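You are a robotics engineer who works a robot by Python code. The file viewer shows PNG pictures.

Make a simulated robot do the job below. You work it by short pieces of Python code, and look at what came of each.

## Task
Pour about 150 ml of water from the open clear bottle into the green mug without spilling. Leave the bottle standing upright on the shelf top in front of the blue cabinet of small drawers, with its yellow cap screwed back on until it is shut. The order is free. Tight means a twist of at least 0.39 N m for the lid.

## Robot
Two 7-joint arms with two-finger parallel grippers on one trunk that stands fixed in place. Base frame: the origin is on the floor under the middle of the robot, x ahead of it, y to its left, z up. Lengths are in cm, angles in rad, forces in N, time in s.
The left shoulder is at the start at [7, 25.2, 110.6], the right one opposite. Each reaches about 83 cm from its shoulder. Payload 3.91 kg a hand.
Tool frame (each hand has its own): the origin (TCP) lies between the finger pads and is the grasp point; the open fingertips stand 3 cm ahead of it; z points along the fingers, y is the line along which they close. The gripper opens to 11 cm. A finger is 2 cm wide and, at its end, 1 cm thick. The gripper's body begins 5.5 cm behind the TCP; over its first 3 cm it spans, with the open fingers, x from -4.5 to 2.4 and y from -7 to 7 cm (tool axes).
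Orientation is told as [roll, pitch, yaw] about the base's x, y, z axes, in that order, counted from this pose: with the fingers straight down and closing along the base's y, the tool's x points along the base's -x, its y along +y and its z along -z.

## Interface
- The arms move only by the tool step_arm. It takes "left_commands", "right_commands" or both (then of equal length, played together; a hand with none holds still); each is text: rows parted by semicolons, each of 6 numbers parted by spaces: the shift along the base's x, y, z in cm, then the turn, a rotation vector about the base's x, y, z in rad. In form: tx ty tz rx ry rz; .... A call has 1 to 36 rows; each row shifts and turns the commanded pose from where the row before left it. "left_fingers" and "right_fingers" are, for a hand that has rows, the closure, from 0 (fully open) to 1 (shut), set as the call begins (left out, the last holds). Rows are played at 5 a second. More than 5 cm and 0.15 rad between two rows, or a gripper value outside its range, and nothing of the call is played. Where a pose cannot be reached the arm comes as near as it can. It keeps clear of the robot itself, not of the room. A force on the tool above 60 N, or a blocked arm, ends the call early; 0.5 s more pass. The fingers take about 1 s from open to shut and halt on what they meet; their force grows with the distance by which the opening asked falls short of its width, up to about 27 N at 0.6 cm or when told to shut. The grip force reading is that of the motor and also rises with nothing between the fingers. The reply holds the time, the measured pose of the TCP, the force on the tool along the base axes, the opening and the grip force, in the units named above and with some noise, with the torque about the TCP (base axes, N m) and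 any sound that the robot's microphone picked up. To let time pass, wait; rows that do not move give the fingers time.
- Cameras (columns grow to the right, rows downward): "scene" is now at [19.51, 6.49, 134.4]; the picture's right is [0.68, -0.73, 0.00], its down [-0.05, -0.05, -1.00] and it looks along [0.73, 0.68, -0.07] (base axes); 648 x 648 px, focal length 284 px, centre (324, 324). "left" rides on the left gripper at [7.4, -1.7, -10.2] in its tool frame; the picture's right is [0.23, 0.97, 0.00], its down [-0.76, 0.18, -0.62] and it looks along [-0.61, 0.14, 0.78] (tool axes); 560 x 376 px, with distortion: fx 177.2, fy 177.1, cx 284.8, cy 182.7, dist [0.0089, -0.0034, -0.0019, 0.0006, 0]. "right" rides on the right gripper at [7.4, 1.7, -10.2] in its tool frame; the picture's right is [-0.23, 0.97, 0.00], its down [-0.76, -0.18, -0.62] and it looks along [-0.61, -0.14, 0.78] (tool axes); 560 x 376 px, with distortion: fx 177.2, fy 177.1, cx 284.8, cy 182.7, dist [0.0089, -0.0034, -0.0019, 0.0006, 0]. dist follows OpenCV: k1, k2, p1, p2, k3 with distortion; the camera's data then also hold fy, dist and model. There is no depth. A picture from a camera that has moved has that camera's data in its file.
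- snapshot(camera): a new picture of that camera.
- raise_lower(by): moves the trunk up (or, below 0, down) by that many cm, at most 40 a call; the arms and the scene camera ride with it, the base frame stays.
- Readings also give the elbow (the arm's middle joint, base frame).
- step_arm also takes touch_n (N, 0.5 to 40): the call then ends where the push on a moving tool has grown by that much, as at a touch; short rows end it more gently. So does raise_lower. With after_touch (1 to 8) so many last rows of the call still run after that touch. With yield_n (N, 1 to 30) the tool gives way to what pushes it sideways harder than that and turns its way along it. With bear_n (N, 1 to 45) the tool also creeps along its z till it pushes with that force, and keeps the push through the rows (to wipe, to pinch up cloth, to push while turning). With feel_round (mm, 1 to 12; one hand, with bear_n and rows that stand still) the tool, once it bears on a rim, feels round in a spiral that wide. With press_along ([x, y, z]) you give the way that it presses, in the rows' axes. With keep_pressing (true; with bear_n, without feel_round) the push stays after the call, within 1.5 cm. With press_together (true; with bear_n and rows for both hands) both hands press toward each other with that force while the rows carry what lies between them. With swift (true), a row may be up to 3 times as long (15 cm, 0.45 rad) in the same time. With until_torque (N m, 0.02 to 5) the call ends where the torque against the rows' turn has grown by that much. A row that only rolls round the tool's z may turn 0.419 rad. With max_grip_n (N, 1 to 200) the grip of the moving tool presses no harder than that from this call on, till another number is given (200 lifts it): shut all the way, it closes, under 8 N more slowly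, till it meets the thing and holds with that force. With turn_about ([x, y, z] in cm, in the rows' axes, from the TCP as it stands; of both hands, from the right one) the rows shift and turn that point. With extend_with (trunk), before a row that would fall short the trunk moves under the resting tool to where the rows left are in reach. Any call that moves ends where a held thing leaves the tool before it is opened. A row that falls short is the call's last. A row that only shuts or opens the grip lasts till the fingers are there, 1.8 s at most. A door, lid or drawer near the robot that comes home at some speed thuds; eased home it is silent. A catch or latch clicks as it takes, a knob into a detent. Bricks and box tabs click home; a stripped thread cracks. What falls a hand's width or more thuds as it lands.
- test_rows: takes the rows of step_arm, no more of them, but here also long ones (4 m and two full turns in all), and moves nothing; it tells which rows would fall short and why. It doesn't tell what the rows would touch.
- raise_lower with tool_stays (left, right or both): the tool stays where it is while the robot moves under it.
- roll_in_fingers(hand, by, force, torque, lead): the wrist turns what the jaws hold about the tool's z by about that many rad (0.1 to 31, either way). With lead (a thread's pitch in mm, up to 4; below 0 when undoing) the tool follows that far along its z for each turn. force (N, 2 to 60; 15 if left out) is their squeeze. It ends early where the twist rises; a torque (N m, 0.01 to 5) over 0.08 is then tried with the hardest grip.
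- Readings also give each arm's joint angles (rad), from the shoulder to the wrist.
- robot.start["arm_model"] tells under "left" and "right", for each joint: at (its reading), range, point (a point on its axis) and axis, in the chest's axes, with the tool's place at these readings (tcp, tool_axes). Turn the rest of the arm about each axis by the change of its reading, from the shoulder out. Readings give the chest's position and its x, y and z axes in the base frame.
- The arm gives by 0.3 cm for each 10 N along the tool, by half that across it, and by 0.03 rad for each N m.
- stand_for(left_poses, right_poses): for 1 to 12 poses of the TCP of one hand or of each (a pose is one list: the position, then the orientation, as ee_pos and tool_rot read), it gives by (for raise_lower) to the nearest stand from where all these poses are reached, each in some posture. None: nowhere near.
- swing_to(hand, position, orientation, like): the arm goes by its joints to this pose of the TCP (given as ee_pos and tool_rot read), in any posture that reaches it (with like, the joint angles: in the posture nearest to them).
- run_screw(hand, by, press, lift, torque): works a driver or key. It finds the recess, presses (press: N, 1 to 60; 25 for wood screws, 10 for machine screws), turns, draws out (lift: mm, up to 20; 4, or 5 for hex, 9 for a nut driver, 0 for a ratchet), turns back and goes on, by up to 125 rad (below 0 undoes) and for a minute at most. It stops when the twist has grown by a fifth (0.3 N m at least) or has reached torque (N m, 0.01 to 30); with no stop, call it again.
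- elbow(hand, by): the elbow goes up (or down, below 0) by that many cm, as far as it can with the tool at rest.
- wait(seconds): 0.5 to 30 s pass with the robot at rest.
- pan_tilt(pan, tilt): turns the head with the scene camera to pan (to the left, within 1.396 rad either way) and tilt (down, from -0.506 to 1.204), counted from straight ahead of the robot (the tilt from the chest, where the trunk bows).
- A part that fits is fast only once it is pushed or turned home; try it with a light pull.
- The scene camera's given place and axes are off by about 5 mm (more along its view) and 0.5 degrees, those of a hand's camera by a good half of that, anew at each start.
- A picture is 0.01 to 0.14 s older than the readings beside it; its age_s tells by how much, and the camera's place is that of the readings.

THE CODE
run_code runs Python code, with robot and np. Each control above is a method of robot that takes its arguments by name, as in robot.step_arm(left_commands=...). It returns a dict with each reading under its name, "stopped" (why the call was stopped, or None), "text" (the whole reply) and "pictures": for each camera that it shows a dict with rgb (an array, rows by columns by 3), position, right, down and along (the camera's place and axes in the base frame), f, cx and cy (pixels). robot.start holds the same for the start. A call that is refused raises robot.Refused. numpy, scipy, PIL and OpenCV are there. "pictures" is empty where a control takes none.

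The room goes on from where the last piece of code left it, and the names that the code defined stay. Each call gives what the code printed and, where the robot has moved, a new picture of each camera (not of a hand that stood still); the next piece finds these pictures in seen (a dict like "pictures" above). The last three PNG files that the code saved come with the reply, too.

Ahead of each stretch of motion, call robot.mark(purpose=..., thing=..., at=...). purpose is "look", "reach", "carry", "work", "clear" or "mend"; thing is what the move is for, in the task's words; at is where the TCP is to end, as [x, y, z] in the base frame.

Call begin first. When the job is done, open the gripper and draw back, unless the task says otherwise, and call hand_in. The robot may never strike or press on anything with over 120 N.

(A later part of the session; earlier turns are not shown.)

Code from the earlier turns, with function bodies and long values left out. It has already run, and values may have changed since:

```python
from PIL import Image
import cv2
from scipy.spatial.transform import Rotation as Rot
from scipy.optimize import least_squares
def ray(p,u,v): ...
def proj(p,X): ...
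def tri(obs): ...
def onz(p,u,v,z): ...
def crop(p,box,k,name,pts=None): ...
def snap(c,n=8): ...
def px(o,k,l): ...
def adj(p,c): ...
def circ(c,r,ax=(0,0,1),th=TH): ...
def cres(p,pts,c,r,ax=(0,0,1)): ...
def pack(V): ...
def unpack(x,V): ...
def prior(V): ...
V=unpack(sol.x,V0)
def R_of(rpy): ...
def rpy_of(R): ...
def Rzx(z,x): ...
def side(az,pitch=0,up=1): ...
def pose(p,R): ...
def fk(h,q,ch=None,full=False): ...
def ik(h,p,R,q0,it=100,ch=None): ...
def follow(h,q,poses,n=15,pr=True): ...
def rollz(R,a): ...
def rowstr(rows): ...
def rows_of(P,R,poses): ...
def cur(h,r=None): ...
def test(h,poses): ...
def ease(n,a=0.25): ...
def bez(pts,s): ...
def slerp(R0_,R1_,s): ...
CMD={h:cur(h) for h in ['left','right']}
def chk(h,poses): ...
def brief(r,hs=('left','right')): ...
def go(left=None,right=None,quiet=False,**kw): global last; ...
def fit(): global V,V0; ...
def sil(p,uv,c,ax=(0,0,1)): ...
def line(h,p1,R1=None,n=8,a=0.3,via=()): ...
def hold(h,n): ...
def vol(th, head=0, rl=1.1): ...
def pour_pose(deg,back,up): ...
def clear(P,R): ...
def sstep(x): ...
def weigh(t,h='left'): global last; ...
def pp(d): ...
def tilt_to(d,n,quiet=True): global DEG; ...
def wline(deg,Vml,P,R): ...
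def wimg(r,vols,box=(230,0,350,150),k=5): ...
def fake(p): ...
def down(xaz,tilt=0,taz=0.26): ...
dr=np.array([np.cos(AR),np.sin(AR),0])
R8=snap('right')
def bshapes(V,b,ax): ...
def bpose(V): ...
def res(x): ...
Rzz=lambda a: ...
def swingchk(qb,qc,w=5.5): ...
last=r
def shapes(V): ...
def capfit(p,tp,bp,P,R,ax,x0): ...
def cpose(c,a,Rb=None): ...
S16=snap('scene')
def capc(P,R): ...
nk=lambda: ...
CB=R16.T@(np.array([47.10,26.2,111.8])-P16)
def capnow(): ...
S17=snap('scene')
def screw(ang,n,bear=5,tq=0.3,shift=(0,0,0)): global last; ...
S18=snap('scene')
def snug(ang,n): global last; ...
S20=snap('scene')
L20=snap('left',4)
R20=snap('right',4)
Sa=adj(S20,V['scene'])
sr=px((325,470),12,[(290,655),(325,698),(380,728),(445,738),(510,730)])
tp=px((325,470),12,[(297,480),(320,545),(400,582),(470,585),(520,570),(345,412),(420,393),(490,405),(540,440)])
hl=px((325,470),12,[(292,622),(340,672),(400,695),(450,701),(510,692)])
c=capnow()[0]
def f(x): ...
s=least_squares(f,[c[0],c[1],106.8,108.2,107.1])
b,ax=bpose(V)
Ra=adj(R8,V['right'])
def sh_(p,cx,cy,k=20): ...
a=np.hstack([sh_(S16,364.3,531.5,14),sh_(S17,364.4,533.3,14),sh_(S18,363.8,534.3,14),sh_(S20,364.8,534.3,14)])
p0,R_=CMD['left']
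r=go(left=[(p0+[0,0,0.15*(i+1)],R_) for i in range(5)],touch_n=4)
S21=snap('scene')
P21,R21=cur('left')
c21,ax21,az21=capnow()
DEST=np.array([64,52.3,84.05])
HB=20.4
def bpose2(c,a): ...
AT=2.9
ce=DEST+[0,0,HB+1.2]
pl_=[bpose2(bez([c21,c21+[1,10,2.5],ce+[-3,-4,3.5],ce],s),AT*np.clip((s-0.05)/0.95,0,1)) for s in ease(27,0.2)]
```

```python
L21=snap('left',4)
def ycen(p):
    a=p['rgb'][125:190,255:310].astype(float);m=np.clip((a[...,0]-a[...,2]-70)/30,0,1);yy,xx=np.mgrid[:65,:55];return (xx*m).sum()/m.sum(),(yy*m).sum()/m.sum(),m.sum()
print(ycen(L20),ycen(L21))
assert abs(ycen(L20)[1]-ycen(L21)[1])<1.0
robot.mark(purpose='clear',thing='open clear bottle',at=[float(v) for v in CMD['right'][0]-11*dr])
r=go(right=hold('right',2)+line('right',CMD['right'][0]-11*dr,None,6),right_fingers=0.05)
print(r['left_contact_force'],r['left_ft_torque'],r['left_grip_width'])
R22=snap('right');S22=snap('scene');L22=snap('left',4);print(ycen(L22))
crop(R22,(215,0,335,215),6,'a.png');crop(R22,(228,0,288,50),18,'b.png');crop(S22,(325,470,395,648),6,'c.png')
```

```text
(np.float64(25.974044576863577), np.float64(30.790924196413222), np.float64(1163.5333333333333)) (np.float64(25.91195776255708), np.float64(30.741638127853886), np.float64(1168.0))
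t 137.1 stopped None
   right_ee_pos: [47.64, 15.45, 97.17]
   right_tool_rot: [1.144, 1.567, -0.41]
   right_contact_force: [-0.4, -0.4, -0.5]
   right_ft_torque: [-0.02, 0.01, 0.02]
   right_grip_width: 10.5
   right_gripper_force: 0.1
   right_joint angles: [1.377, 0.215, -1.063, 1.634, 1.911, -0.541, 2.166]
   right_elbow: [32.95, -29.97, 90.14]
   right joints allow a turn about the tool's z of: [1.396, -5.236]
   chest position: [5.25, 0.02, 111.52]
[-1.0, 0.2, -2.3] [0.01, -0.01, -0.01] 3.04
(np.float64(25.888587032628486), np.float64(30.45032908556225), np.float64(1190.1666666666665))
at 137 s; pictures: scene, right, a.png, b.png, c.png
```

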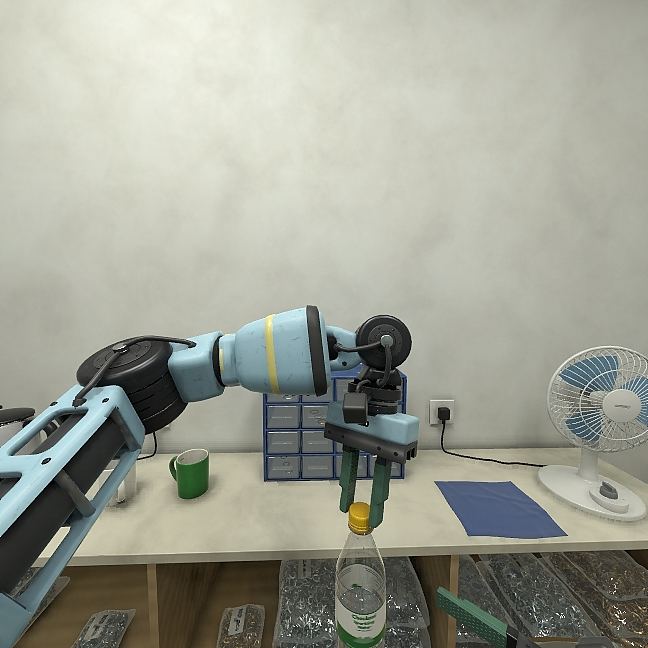

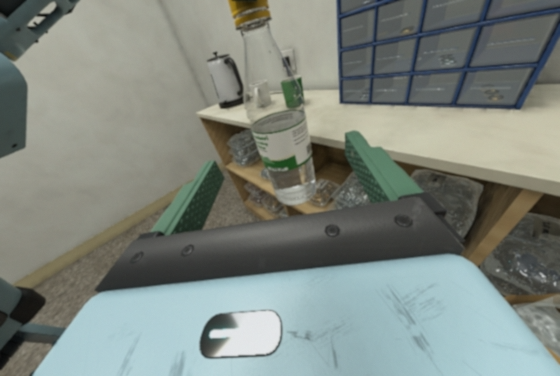

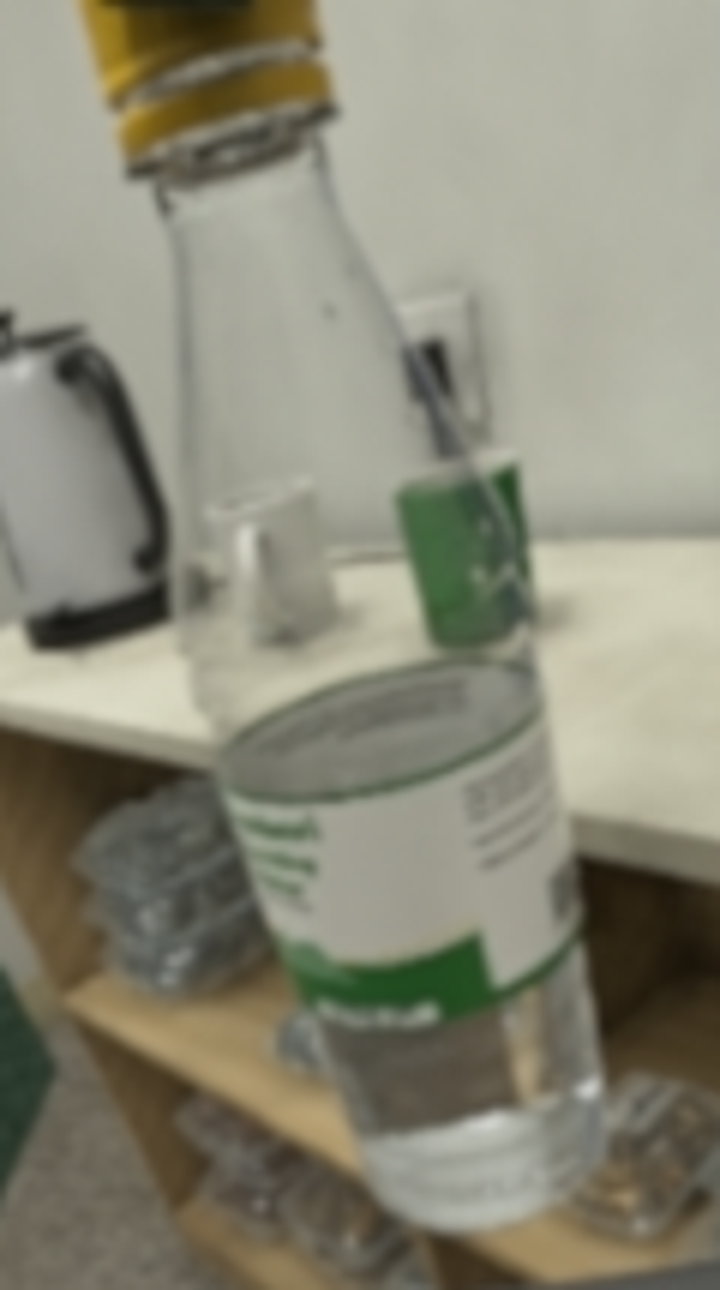

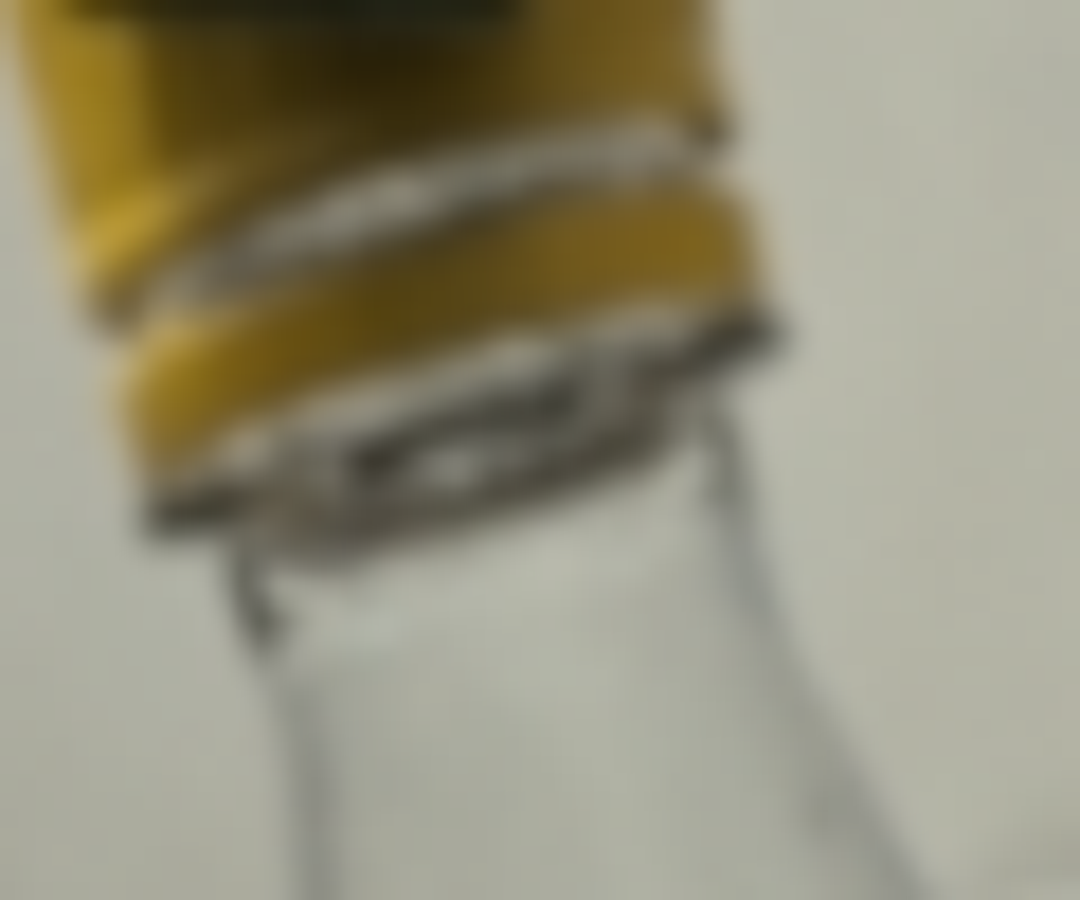

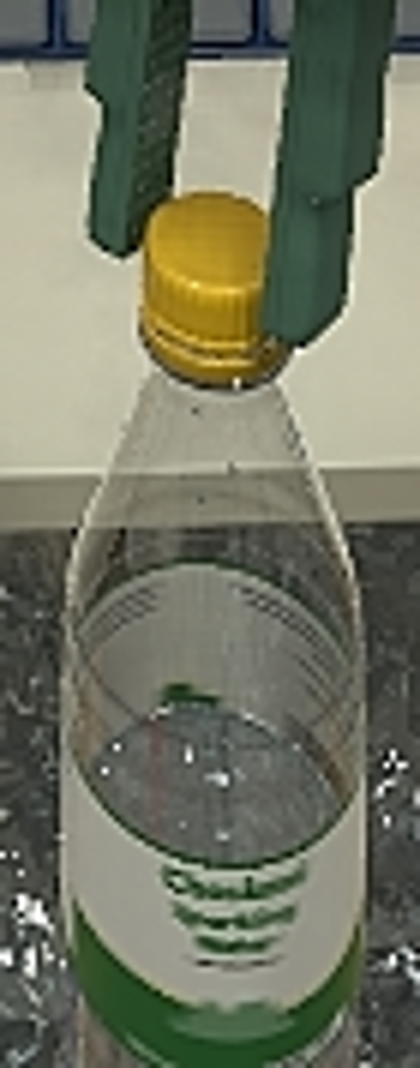

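```python
P22,R22l=cur('left');c22=capnow()[0]
Ra=adj(R22,V['right']);Sa=adj(S22,V['scene'])
obs=[(Ra,'lab1',px((215,0),6,[(235,790),(310,800),(400,787),(480,755),(535,712),(240,735),(330,688),(420,662),(490,660)])),
(Ra,'bbase',px((215,0),6,[(385,1205),(440,1234),(520,1222),(585,1180)])),
(Sa,'lab1',px((325,470),6,[(80,780),(125,830),(190,860),(250,863),(310,842),(352,800),(105,600),(160,570),(210,563),(270,578),(320,615)]))]
def f(x):
    ax=np.array([x[3],x[4],1]);ax/=np.linalg.norm(ax);sh=bshapes(V,x[:3],ax)
    return np.concatenate([cres(p,pts,*sh[s])/0.5 for p,s,pts in obs]+[(x[:3]+ax*HB-c22)/[0.1,0.1,0.2]])
s=least_squares(f,np.r_[c22-[0,0,HB],0,0]);print(s.x,c22,np.abs(s.fun).max())
axb=np.array([*s.x[3:],1]);axb/=np.linalg.norm(axb)
assert axb[2]>0.997
fix=np.cross(axb,[0,0,1])
def bpose2(c,a,w=1):
    R=Rzz(a)@Rot.from_rotvec(fix*w).as_matrix()@R22l;return (np.array(c)-R@CB,R)
ce=DEST+[0,0,HB+1.0]
pl_=[bpose2(bez([c22,c22+[1,10,2.5],ce+[-3,-4,3.5],ce],s_),AT*s_,s_) for s_ in ease(26,0.2)]
chk('left',pl_)
robot.mark(purpose='carry',thing='clear bottle',at=[float(v) for v in bpose2(DEST+[0,0,HB],AT)[0]])
r=go(left=pl_)
S23=snap('scene');R23=snap('right');print(capnow())
c=capnow()[0];sh=bshapes(V,c-[0,0,HB],np.array([0,0,1.]));pts=np.concatenate([circ(*sh[k_])[::10] for k_ in('lab1','lab0','bbase')])
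crop(S23,(270,400,350,535),8,'a.png',proj(adj(S23,V['scene']),pts));crop(R23,(310,10,420,140),8,'b.png',proj(adj(R23,V['right']),pts))
```

```text
[47.464 25.943 86.527 -0.015  0.005] [ 47.147  26.033 106.97 ] 2.094315464288844
left 26 max 1.64 0.13 every row is in reach
t 142.7 stopped None
   left_ee_pos: [63.44, 52.56, 108.68]
   left_tool_rot: [0.003, 0.236, 3.007]
   left_contact_force: [-0.7, 0.4, -2.4]
   left_ft_torque: [-0.05, 0.05, 0.01]
   left_grip_width: 3.04
   left_gripper_force: 27.0
   left_joint angles: [-0.485, 2.351, 0.899, 0.796, -1.066, 1.45, -0.239]
   left_elbow: [29.02, 47.22, 122.7]
   left joints allow a turn about the tool's z of: [2.793, -3.316]
   chest position: [5.25, 0.04, 111.52]
(array([ 63.943,  52.5  , 105.375]), array([-0.009,  0.004,  1.   ]), np.float64(-0.1345926535897931))
at 143 s; pictures: scene, right, left, a.png, b.png
```

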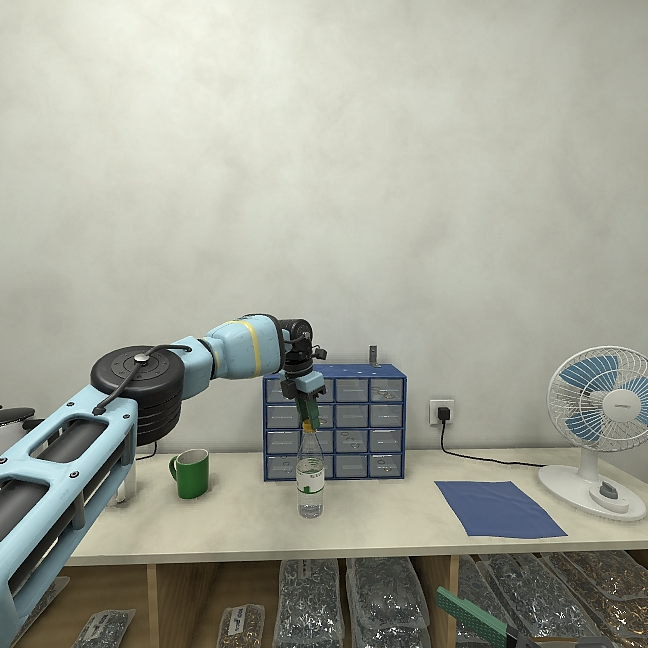

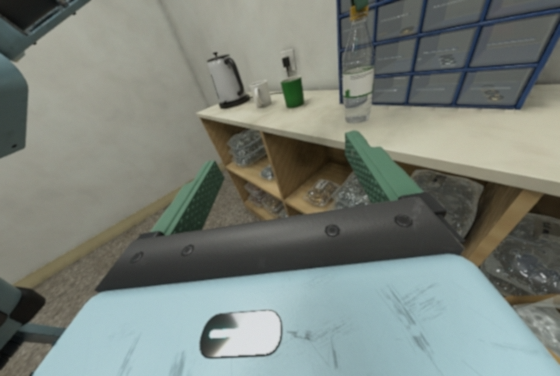

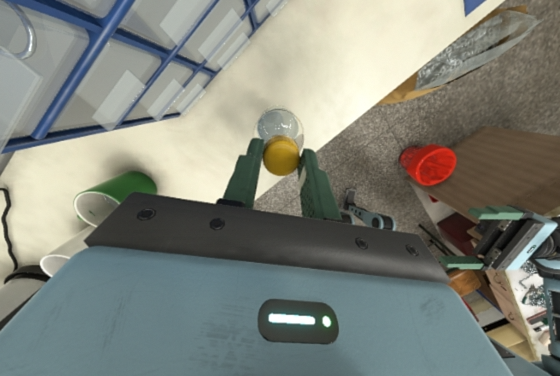

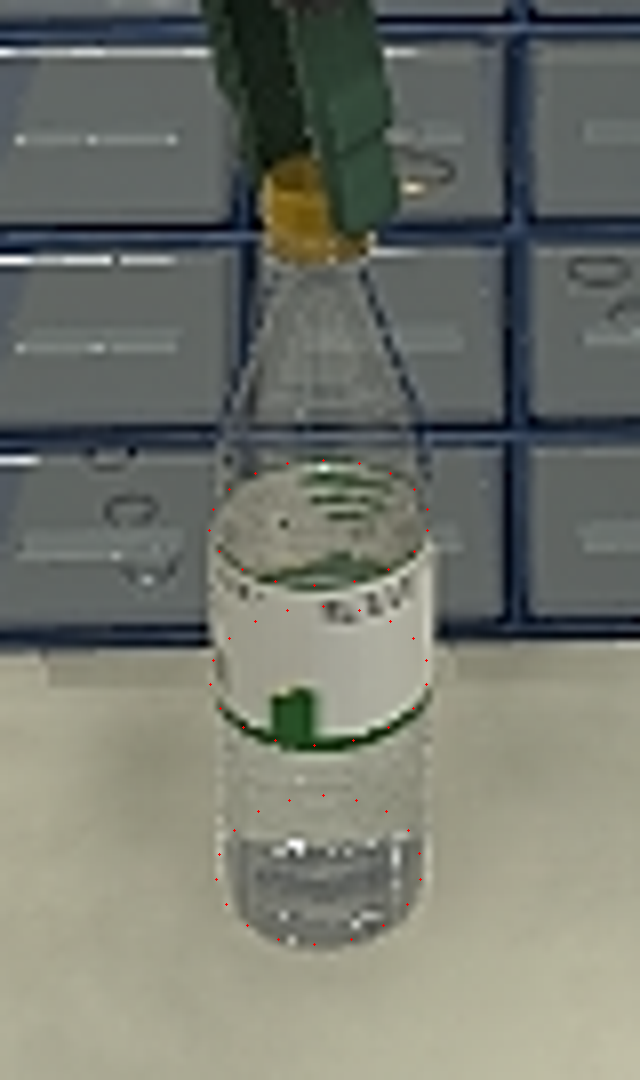

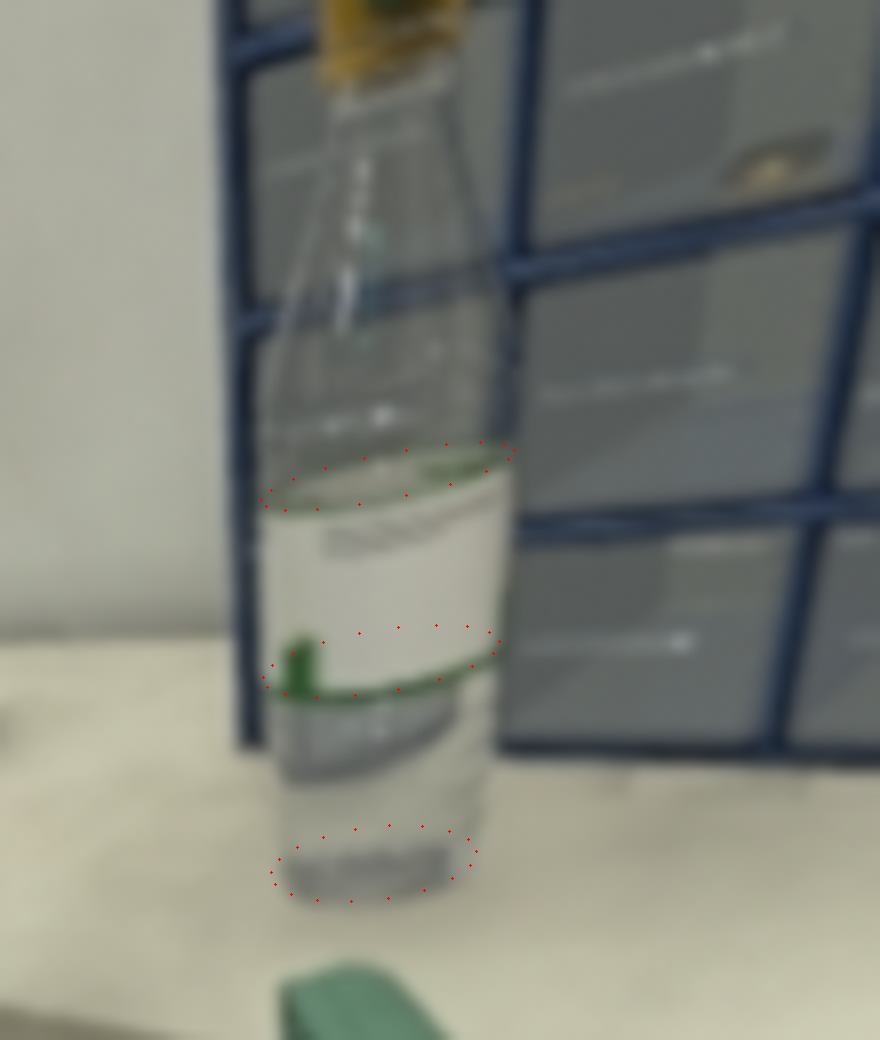

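```python
p0,R_=CMD['left']
r=go(left=[(p0+[0,0,-0.22*(i+1)],R_) for i in range(8)],touch_n=3.5);print(capnow())
p0,R_=CMD['left']
pout=hold('left',3)+line('left',p0+[-13,-5,7],None,9,via=[p0+[-1,0,6]])
chk('left',pout)
```

```text
t 144.5 stopped stopped in row 7 (left hand): the force on the tool changed by as much as was asked; the commanded pose now lies on the row's line, as far along as the tool got
   left_ee_pos: [63.43, 52.37, 107.77]
   left_tool_rot: [0.004, 0.235, 3.016]
   left_contact_force: [-0.4, 0.1, -2.3]
   left_ft_torque: [-0.02, -0.01, -0.02]
   left_grip_width: 3.04
   left_gripper_force: 26.4
   left_joint angles: [-0.492, 2.344, 0.89, 0.817, -1.066, 1.429, -0.223]
   left_elbow: [29.02, 47.18, 122.3]
   left joints allow a turn about the tool's z of: [2.793, -3.316]
   chest position: [5.25, 0.03, 111.51]
   stopped in row 7 (left hand): the force on the tool changed by as much as was asked; the commanded pose now lies on the row's line, as far along as the tool got
(array([ 63.929,  52.312, 104.465]), array([-0.007,  0.005,  1.   ]), np.float64(-0.1255926535897932))
left 12 max 2.99 0.0 every row is in reach
at 145 s; pictures: scene, left
```

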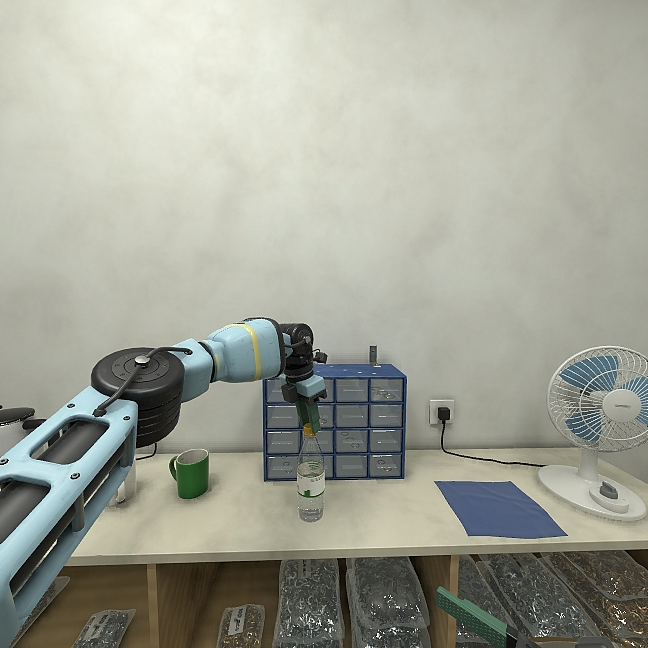

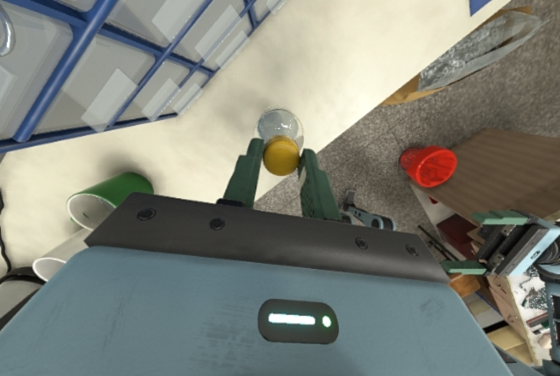

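```python
p0,R_=CMD['left']
r=go(left=[(p0+[0,0,-0.12],R_),(p0+[0,0,-0.24],R_)],quiet=True);print(r['left_ee_pos'],r['left_contact_force'])
if r['left_contact_force'][2]>-1.2:
    p0,R_=CMD['left']
    pout=hold('left',3)+line('left',p0+[-14,-6,7],None,9,via=[p0+[-1,0,6]])
    robot.mark(purpose='clear',thing='clear bottle',at=[float(v) for v in pout[-1][0]])
    r=go(left=pout,left_fingers=0.2)
    S24=snap('scene');R24=snap('right');L24=snap('left')
    crop(S24,(80,400,420,560),4,'a.png');crop(R24,(190,0,430,150),6,'b.png');crop(L24,(0,0,420,260),3,'c.png')
```

```text
[63.54, 52.24, 107.96] [0.3, 0.6, 3.3]
t 149.4 stopped None
   left_ee_pos: [49.61, 46.35, 114.71]
   left_tool_rot: [0.002, 0.241, 3.015]
   left_contact_force: [0.8, 0.1, -0.5]
   left_ft_torque: [-0.01, -0.01, 0.01]
   left_grip_width: 8.8
   left_gripper_force: 0.1
   left_joint angles: [0.017, 2.018, 0.824, 1.58, -1.213, 1.597, 0.209]
   left_elbow: [16.32, 54.35, 124.02]
   left joints allow a turn about the tool's z of: [3.142, -3.142]
   chest position: [5.16, 0.04, 111.56]
at 149 s; pictures: scene, right, left, a.png, b.png, c.png
```

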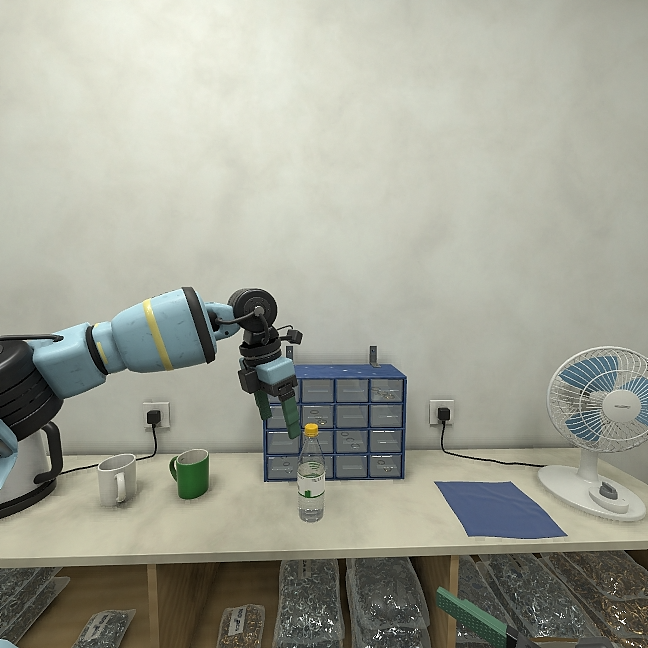

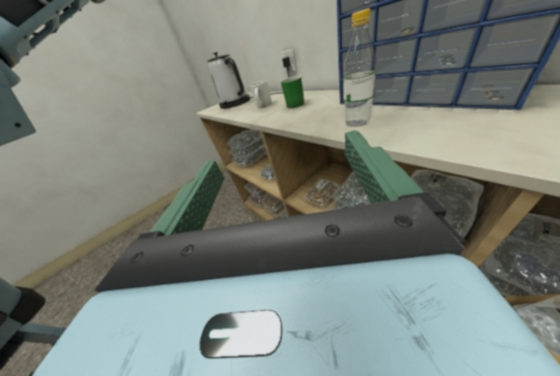

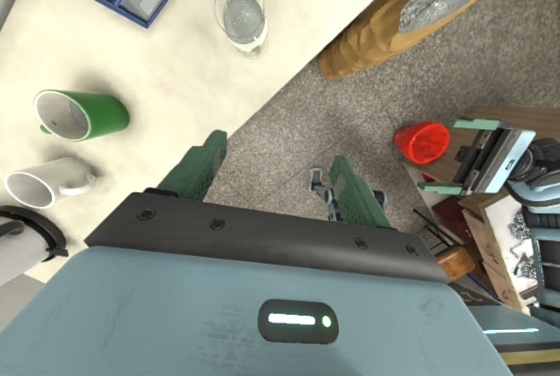

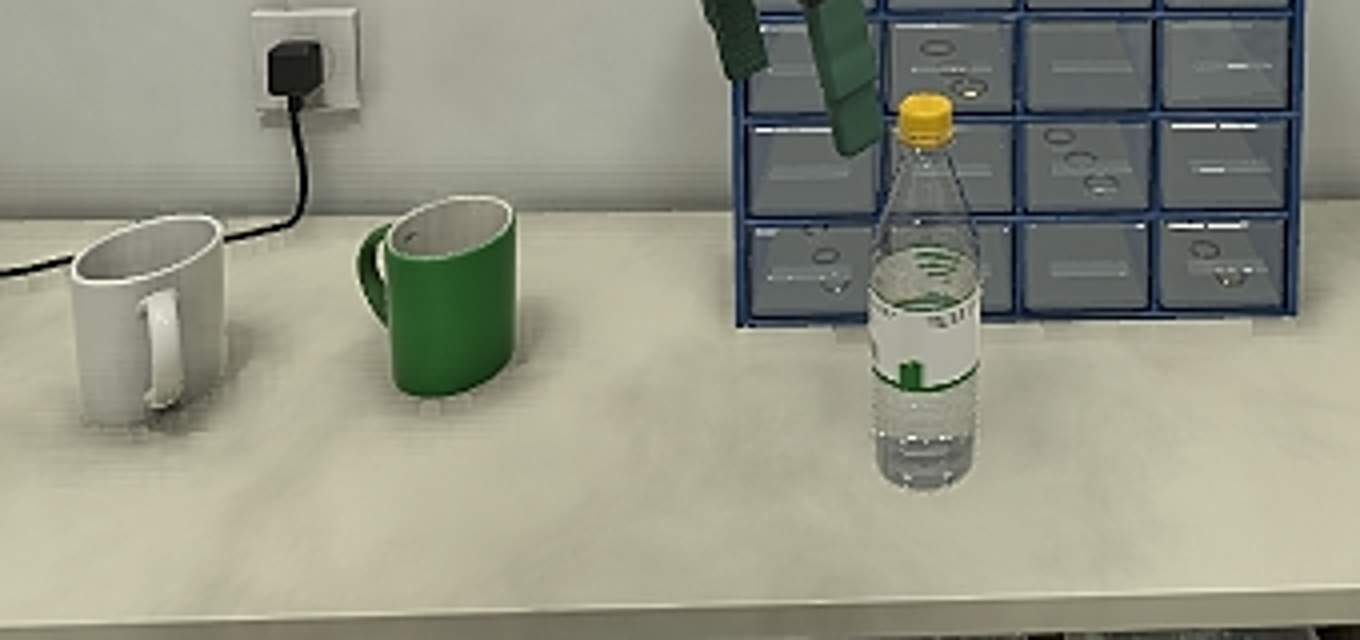

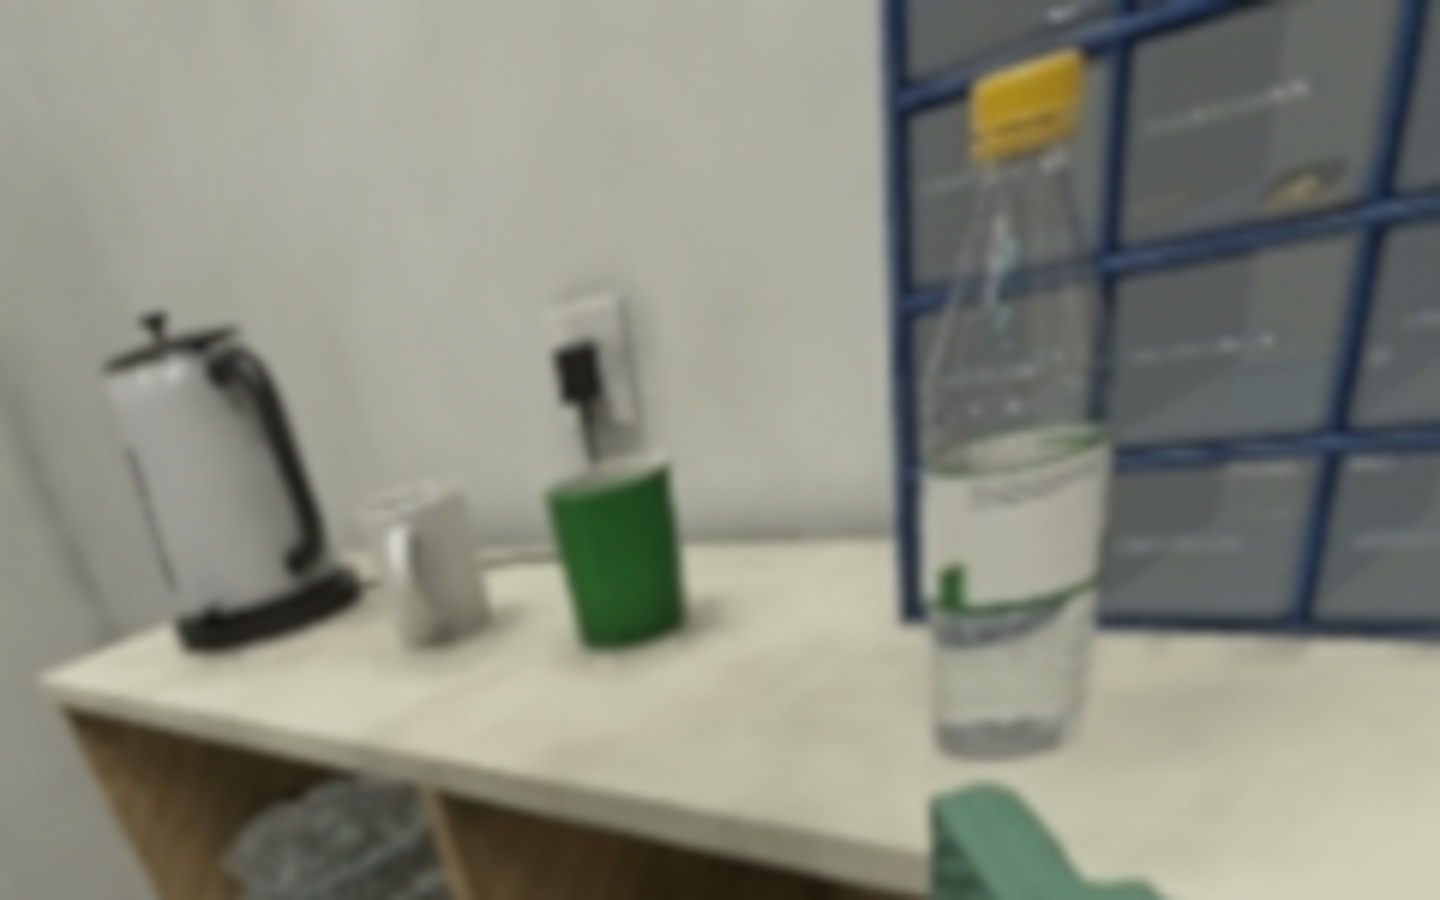

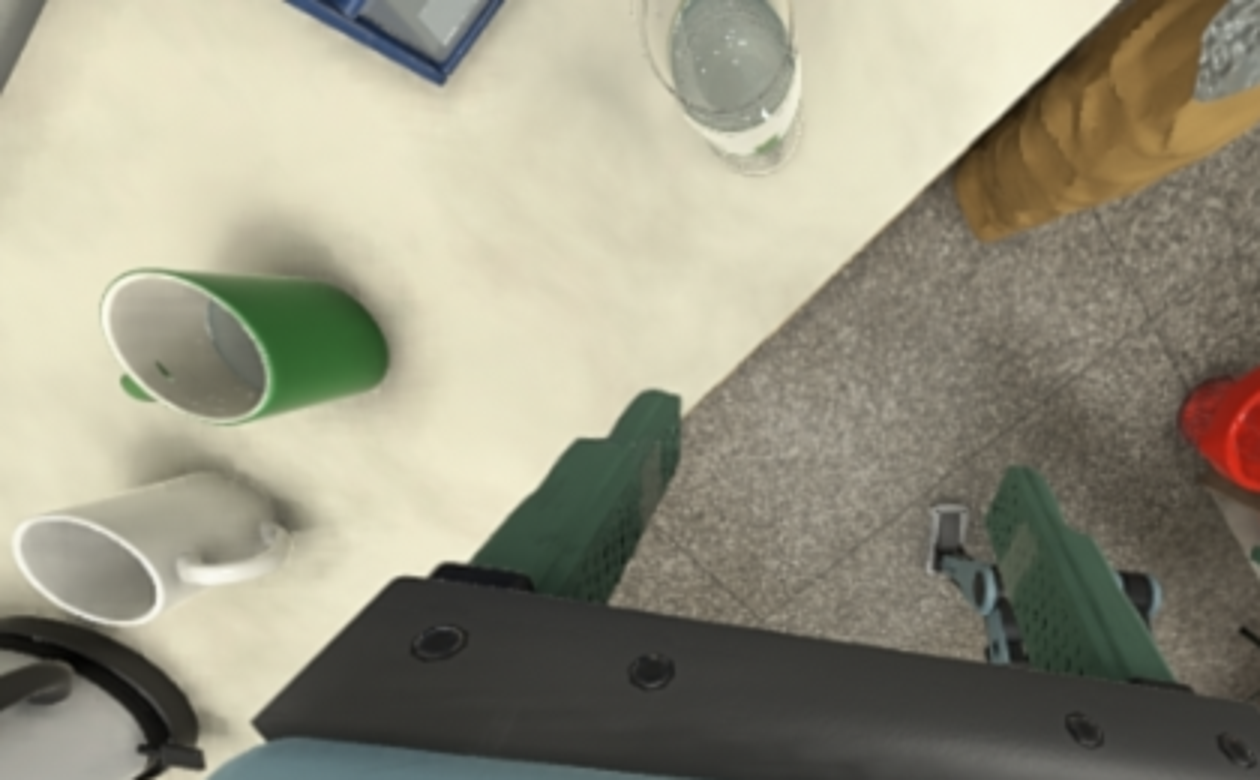

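```python
La=adj(L24,V['left'])
rim=px((0,0),3,[(104,315),(118,283),(150,273),(200,288),(245,325),(268,375),(255,411),(220,420),(170,403),(125,365)])
s=least_squares(lambda x:cres(La,rim,[x[0],x[1],93.5],x[2]),[48.5,81.2,3.76]);print(s.x,s.fun)
wl=px((0,0),3,[(207,305),(209,330),(222,357),(240,380),(258,392)])
for ri in (3.5,3.58,3.65):
    w=least_squares(lambda z:cres(La,wl,[s.x[0],s.x[1],z[0]],ri),[88.5]);print(ri,w.x,w.fun,[round(np.pi*ri**2*(w.x[0]-84.05-fl)) for fl in (0.4,0.6,0.8)])
crop(L24,(25,80,140,150),10,'a.png',np.r_[proj(La,circ([s.x[0],s.x[1],w.x[0]],ri))[::4],proj(La,circ([s.x[0],s.x[1],93.5],s.x[2]))[::4]])
```

```text
[48.194 80.991  3.73 ] [ 0.256 -0.007 -0.014 -0.167 -0.051  0.003  0.228 -0.007 -0.404 -0.059]
3.5 [88.583] [-0.158 -0.527 -0.309  0.733  0.793] [159, 151, 144]
3.58 [88.491] [-0.224 -0.477 -0.257  0.732  0.724] [163, 155, 147]
3.65 [88.41] [-0.273 -0.431 -0.211  0.732  0.667] [166, 157, 149]
at 149 s; pictures: a.png
```

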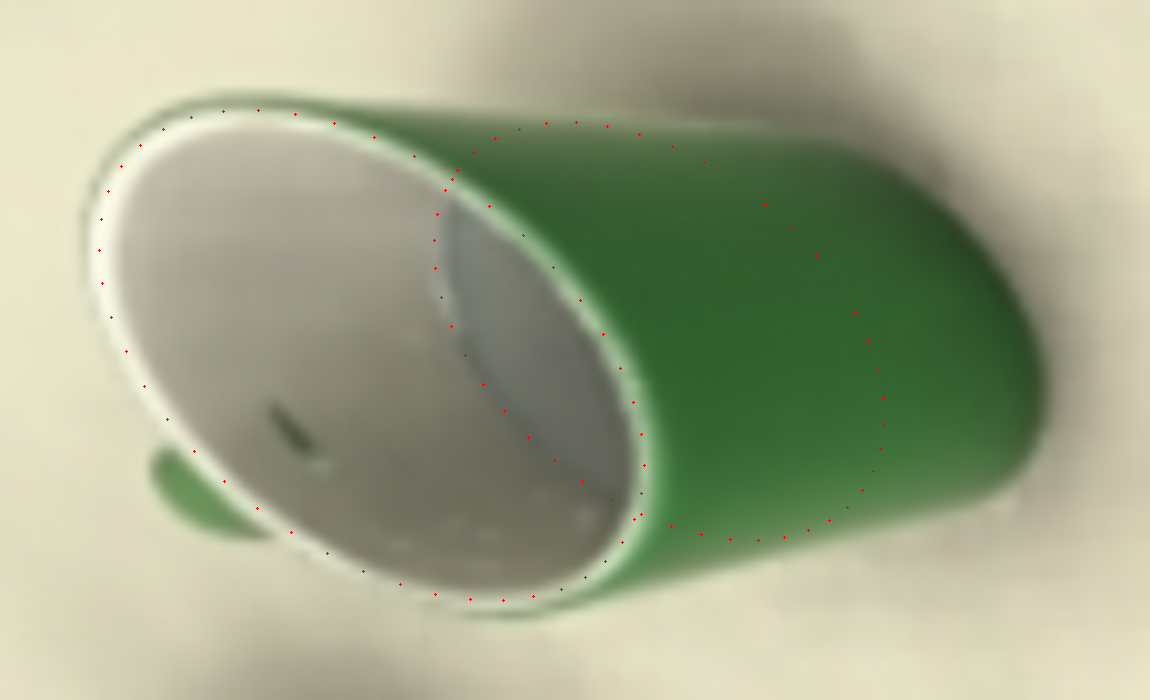

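Request:
hand_in()

```text
Handed in.
```

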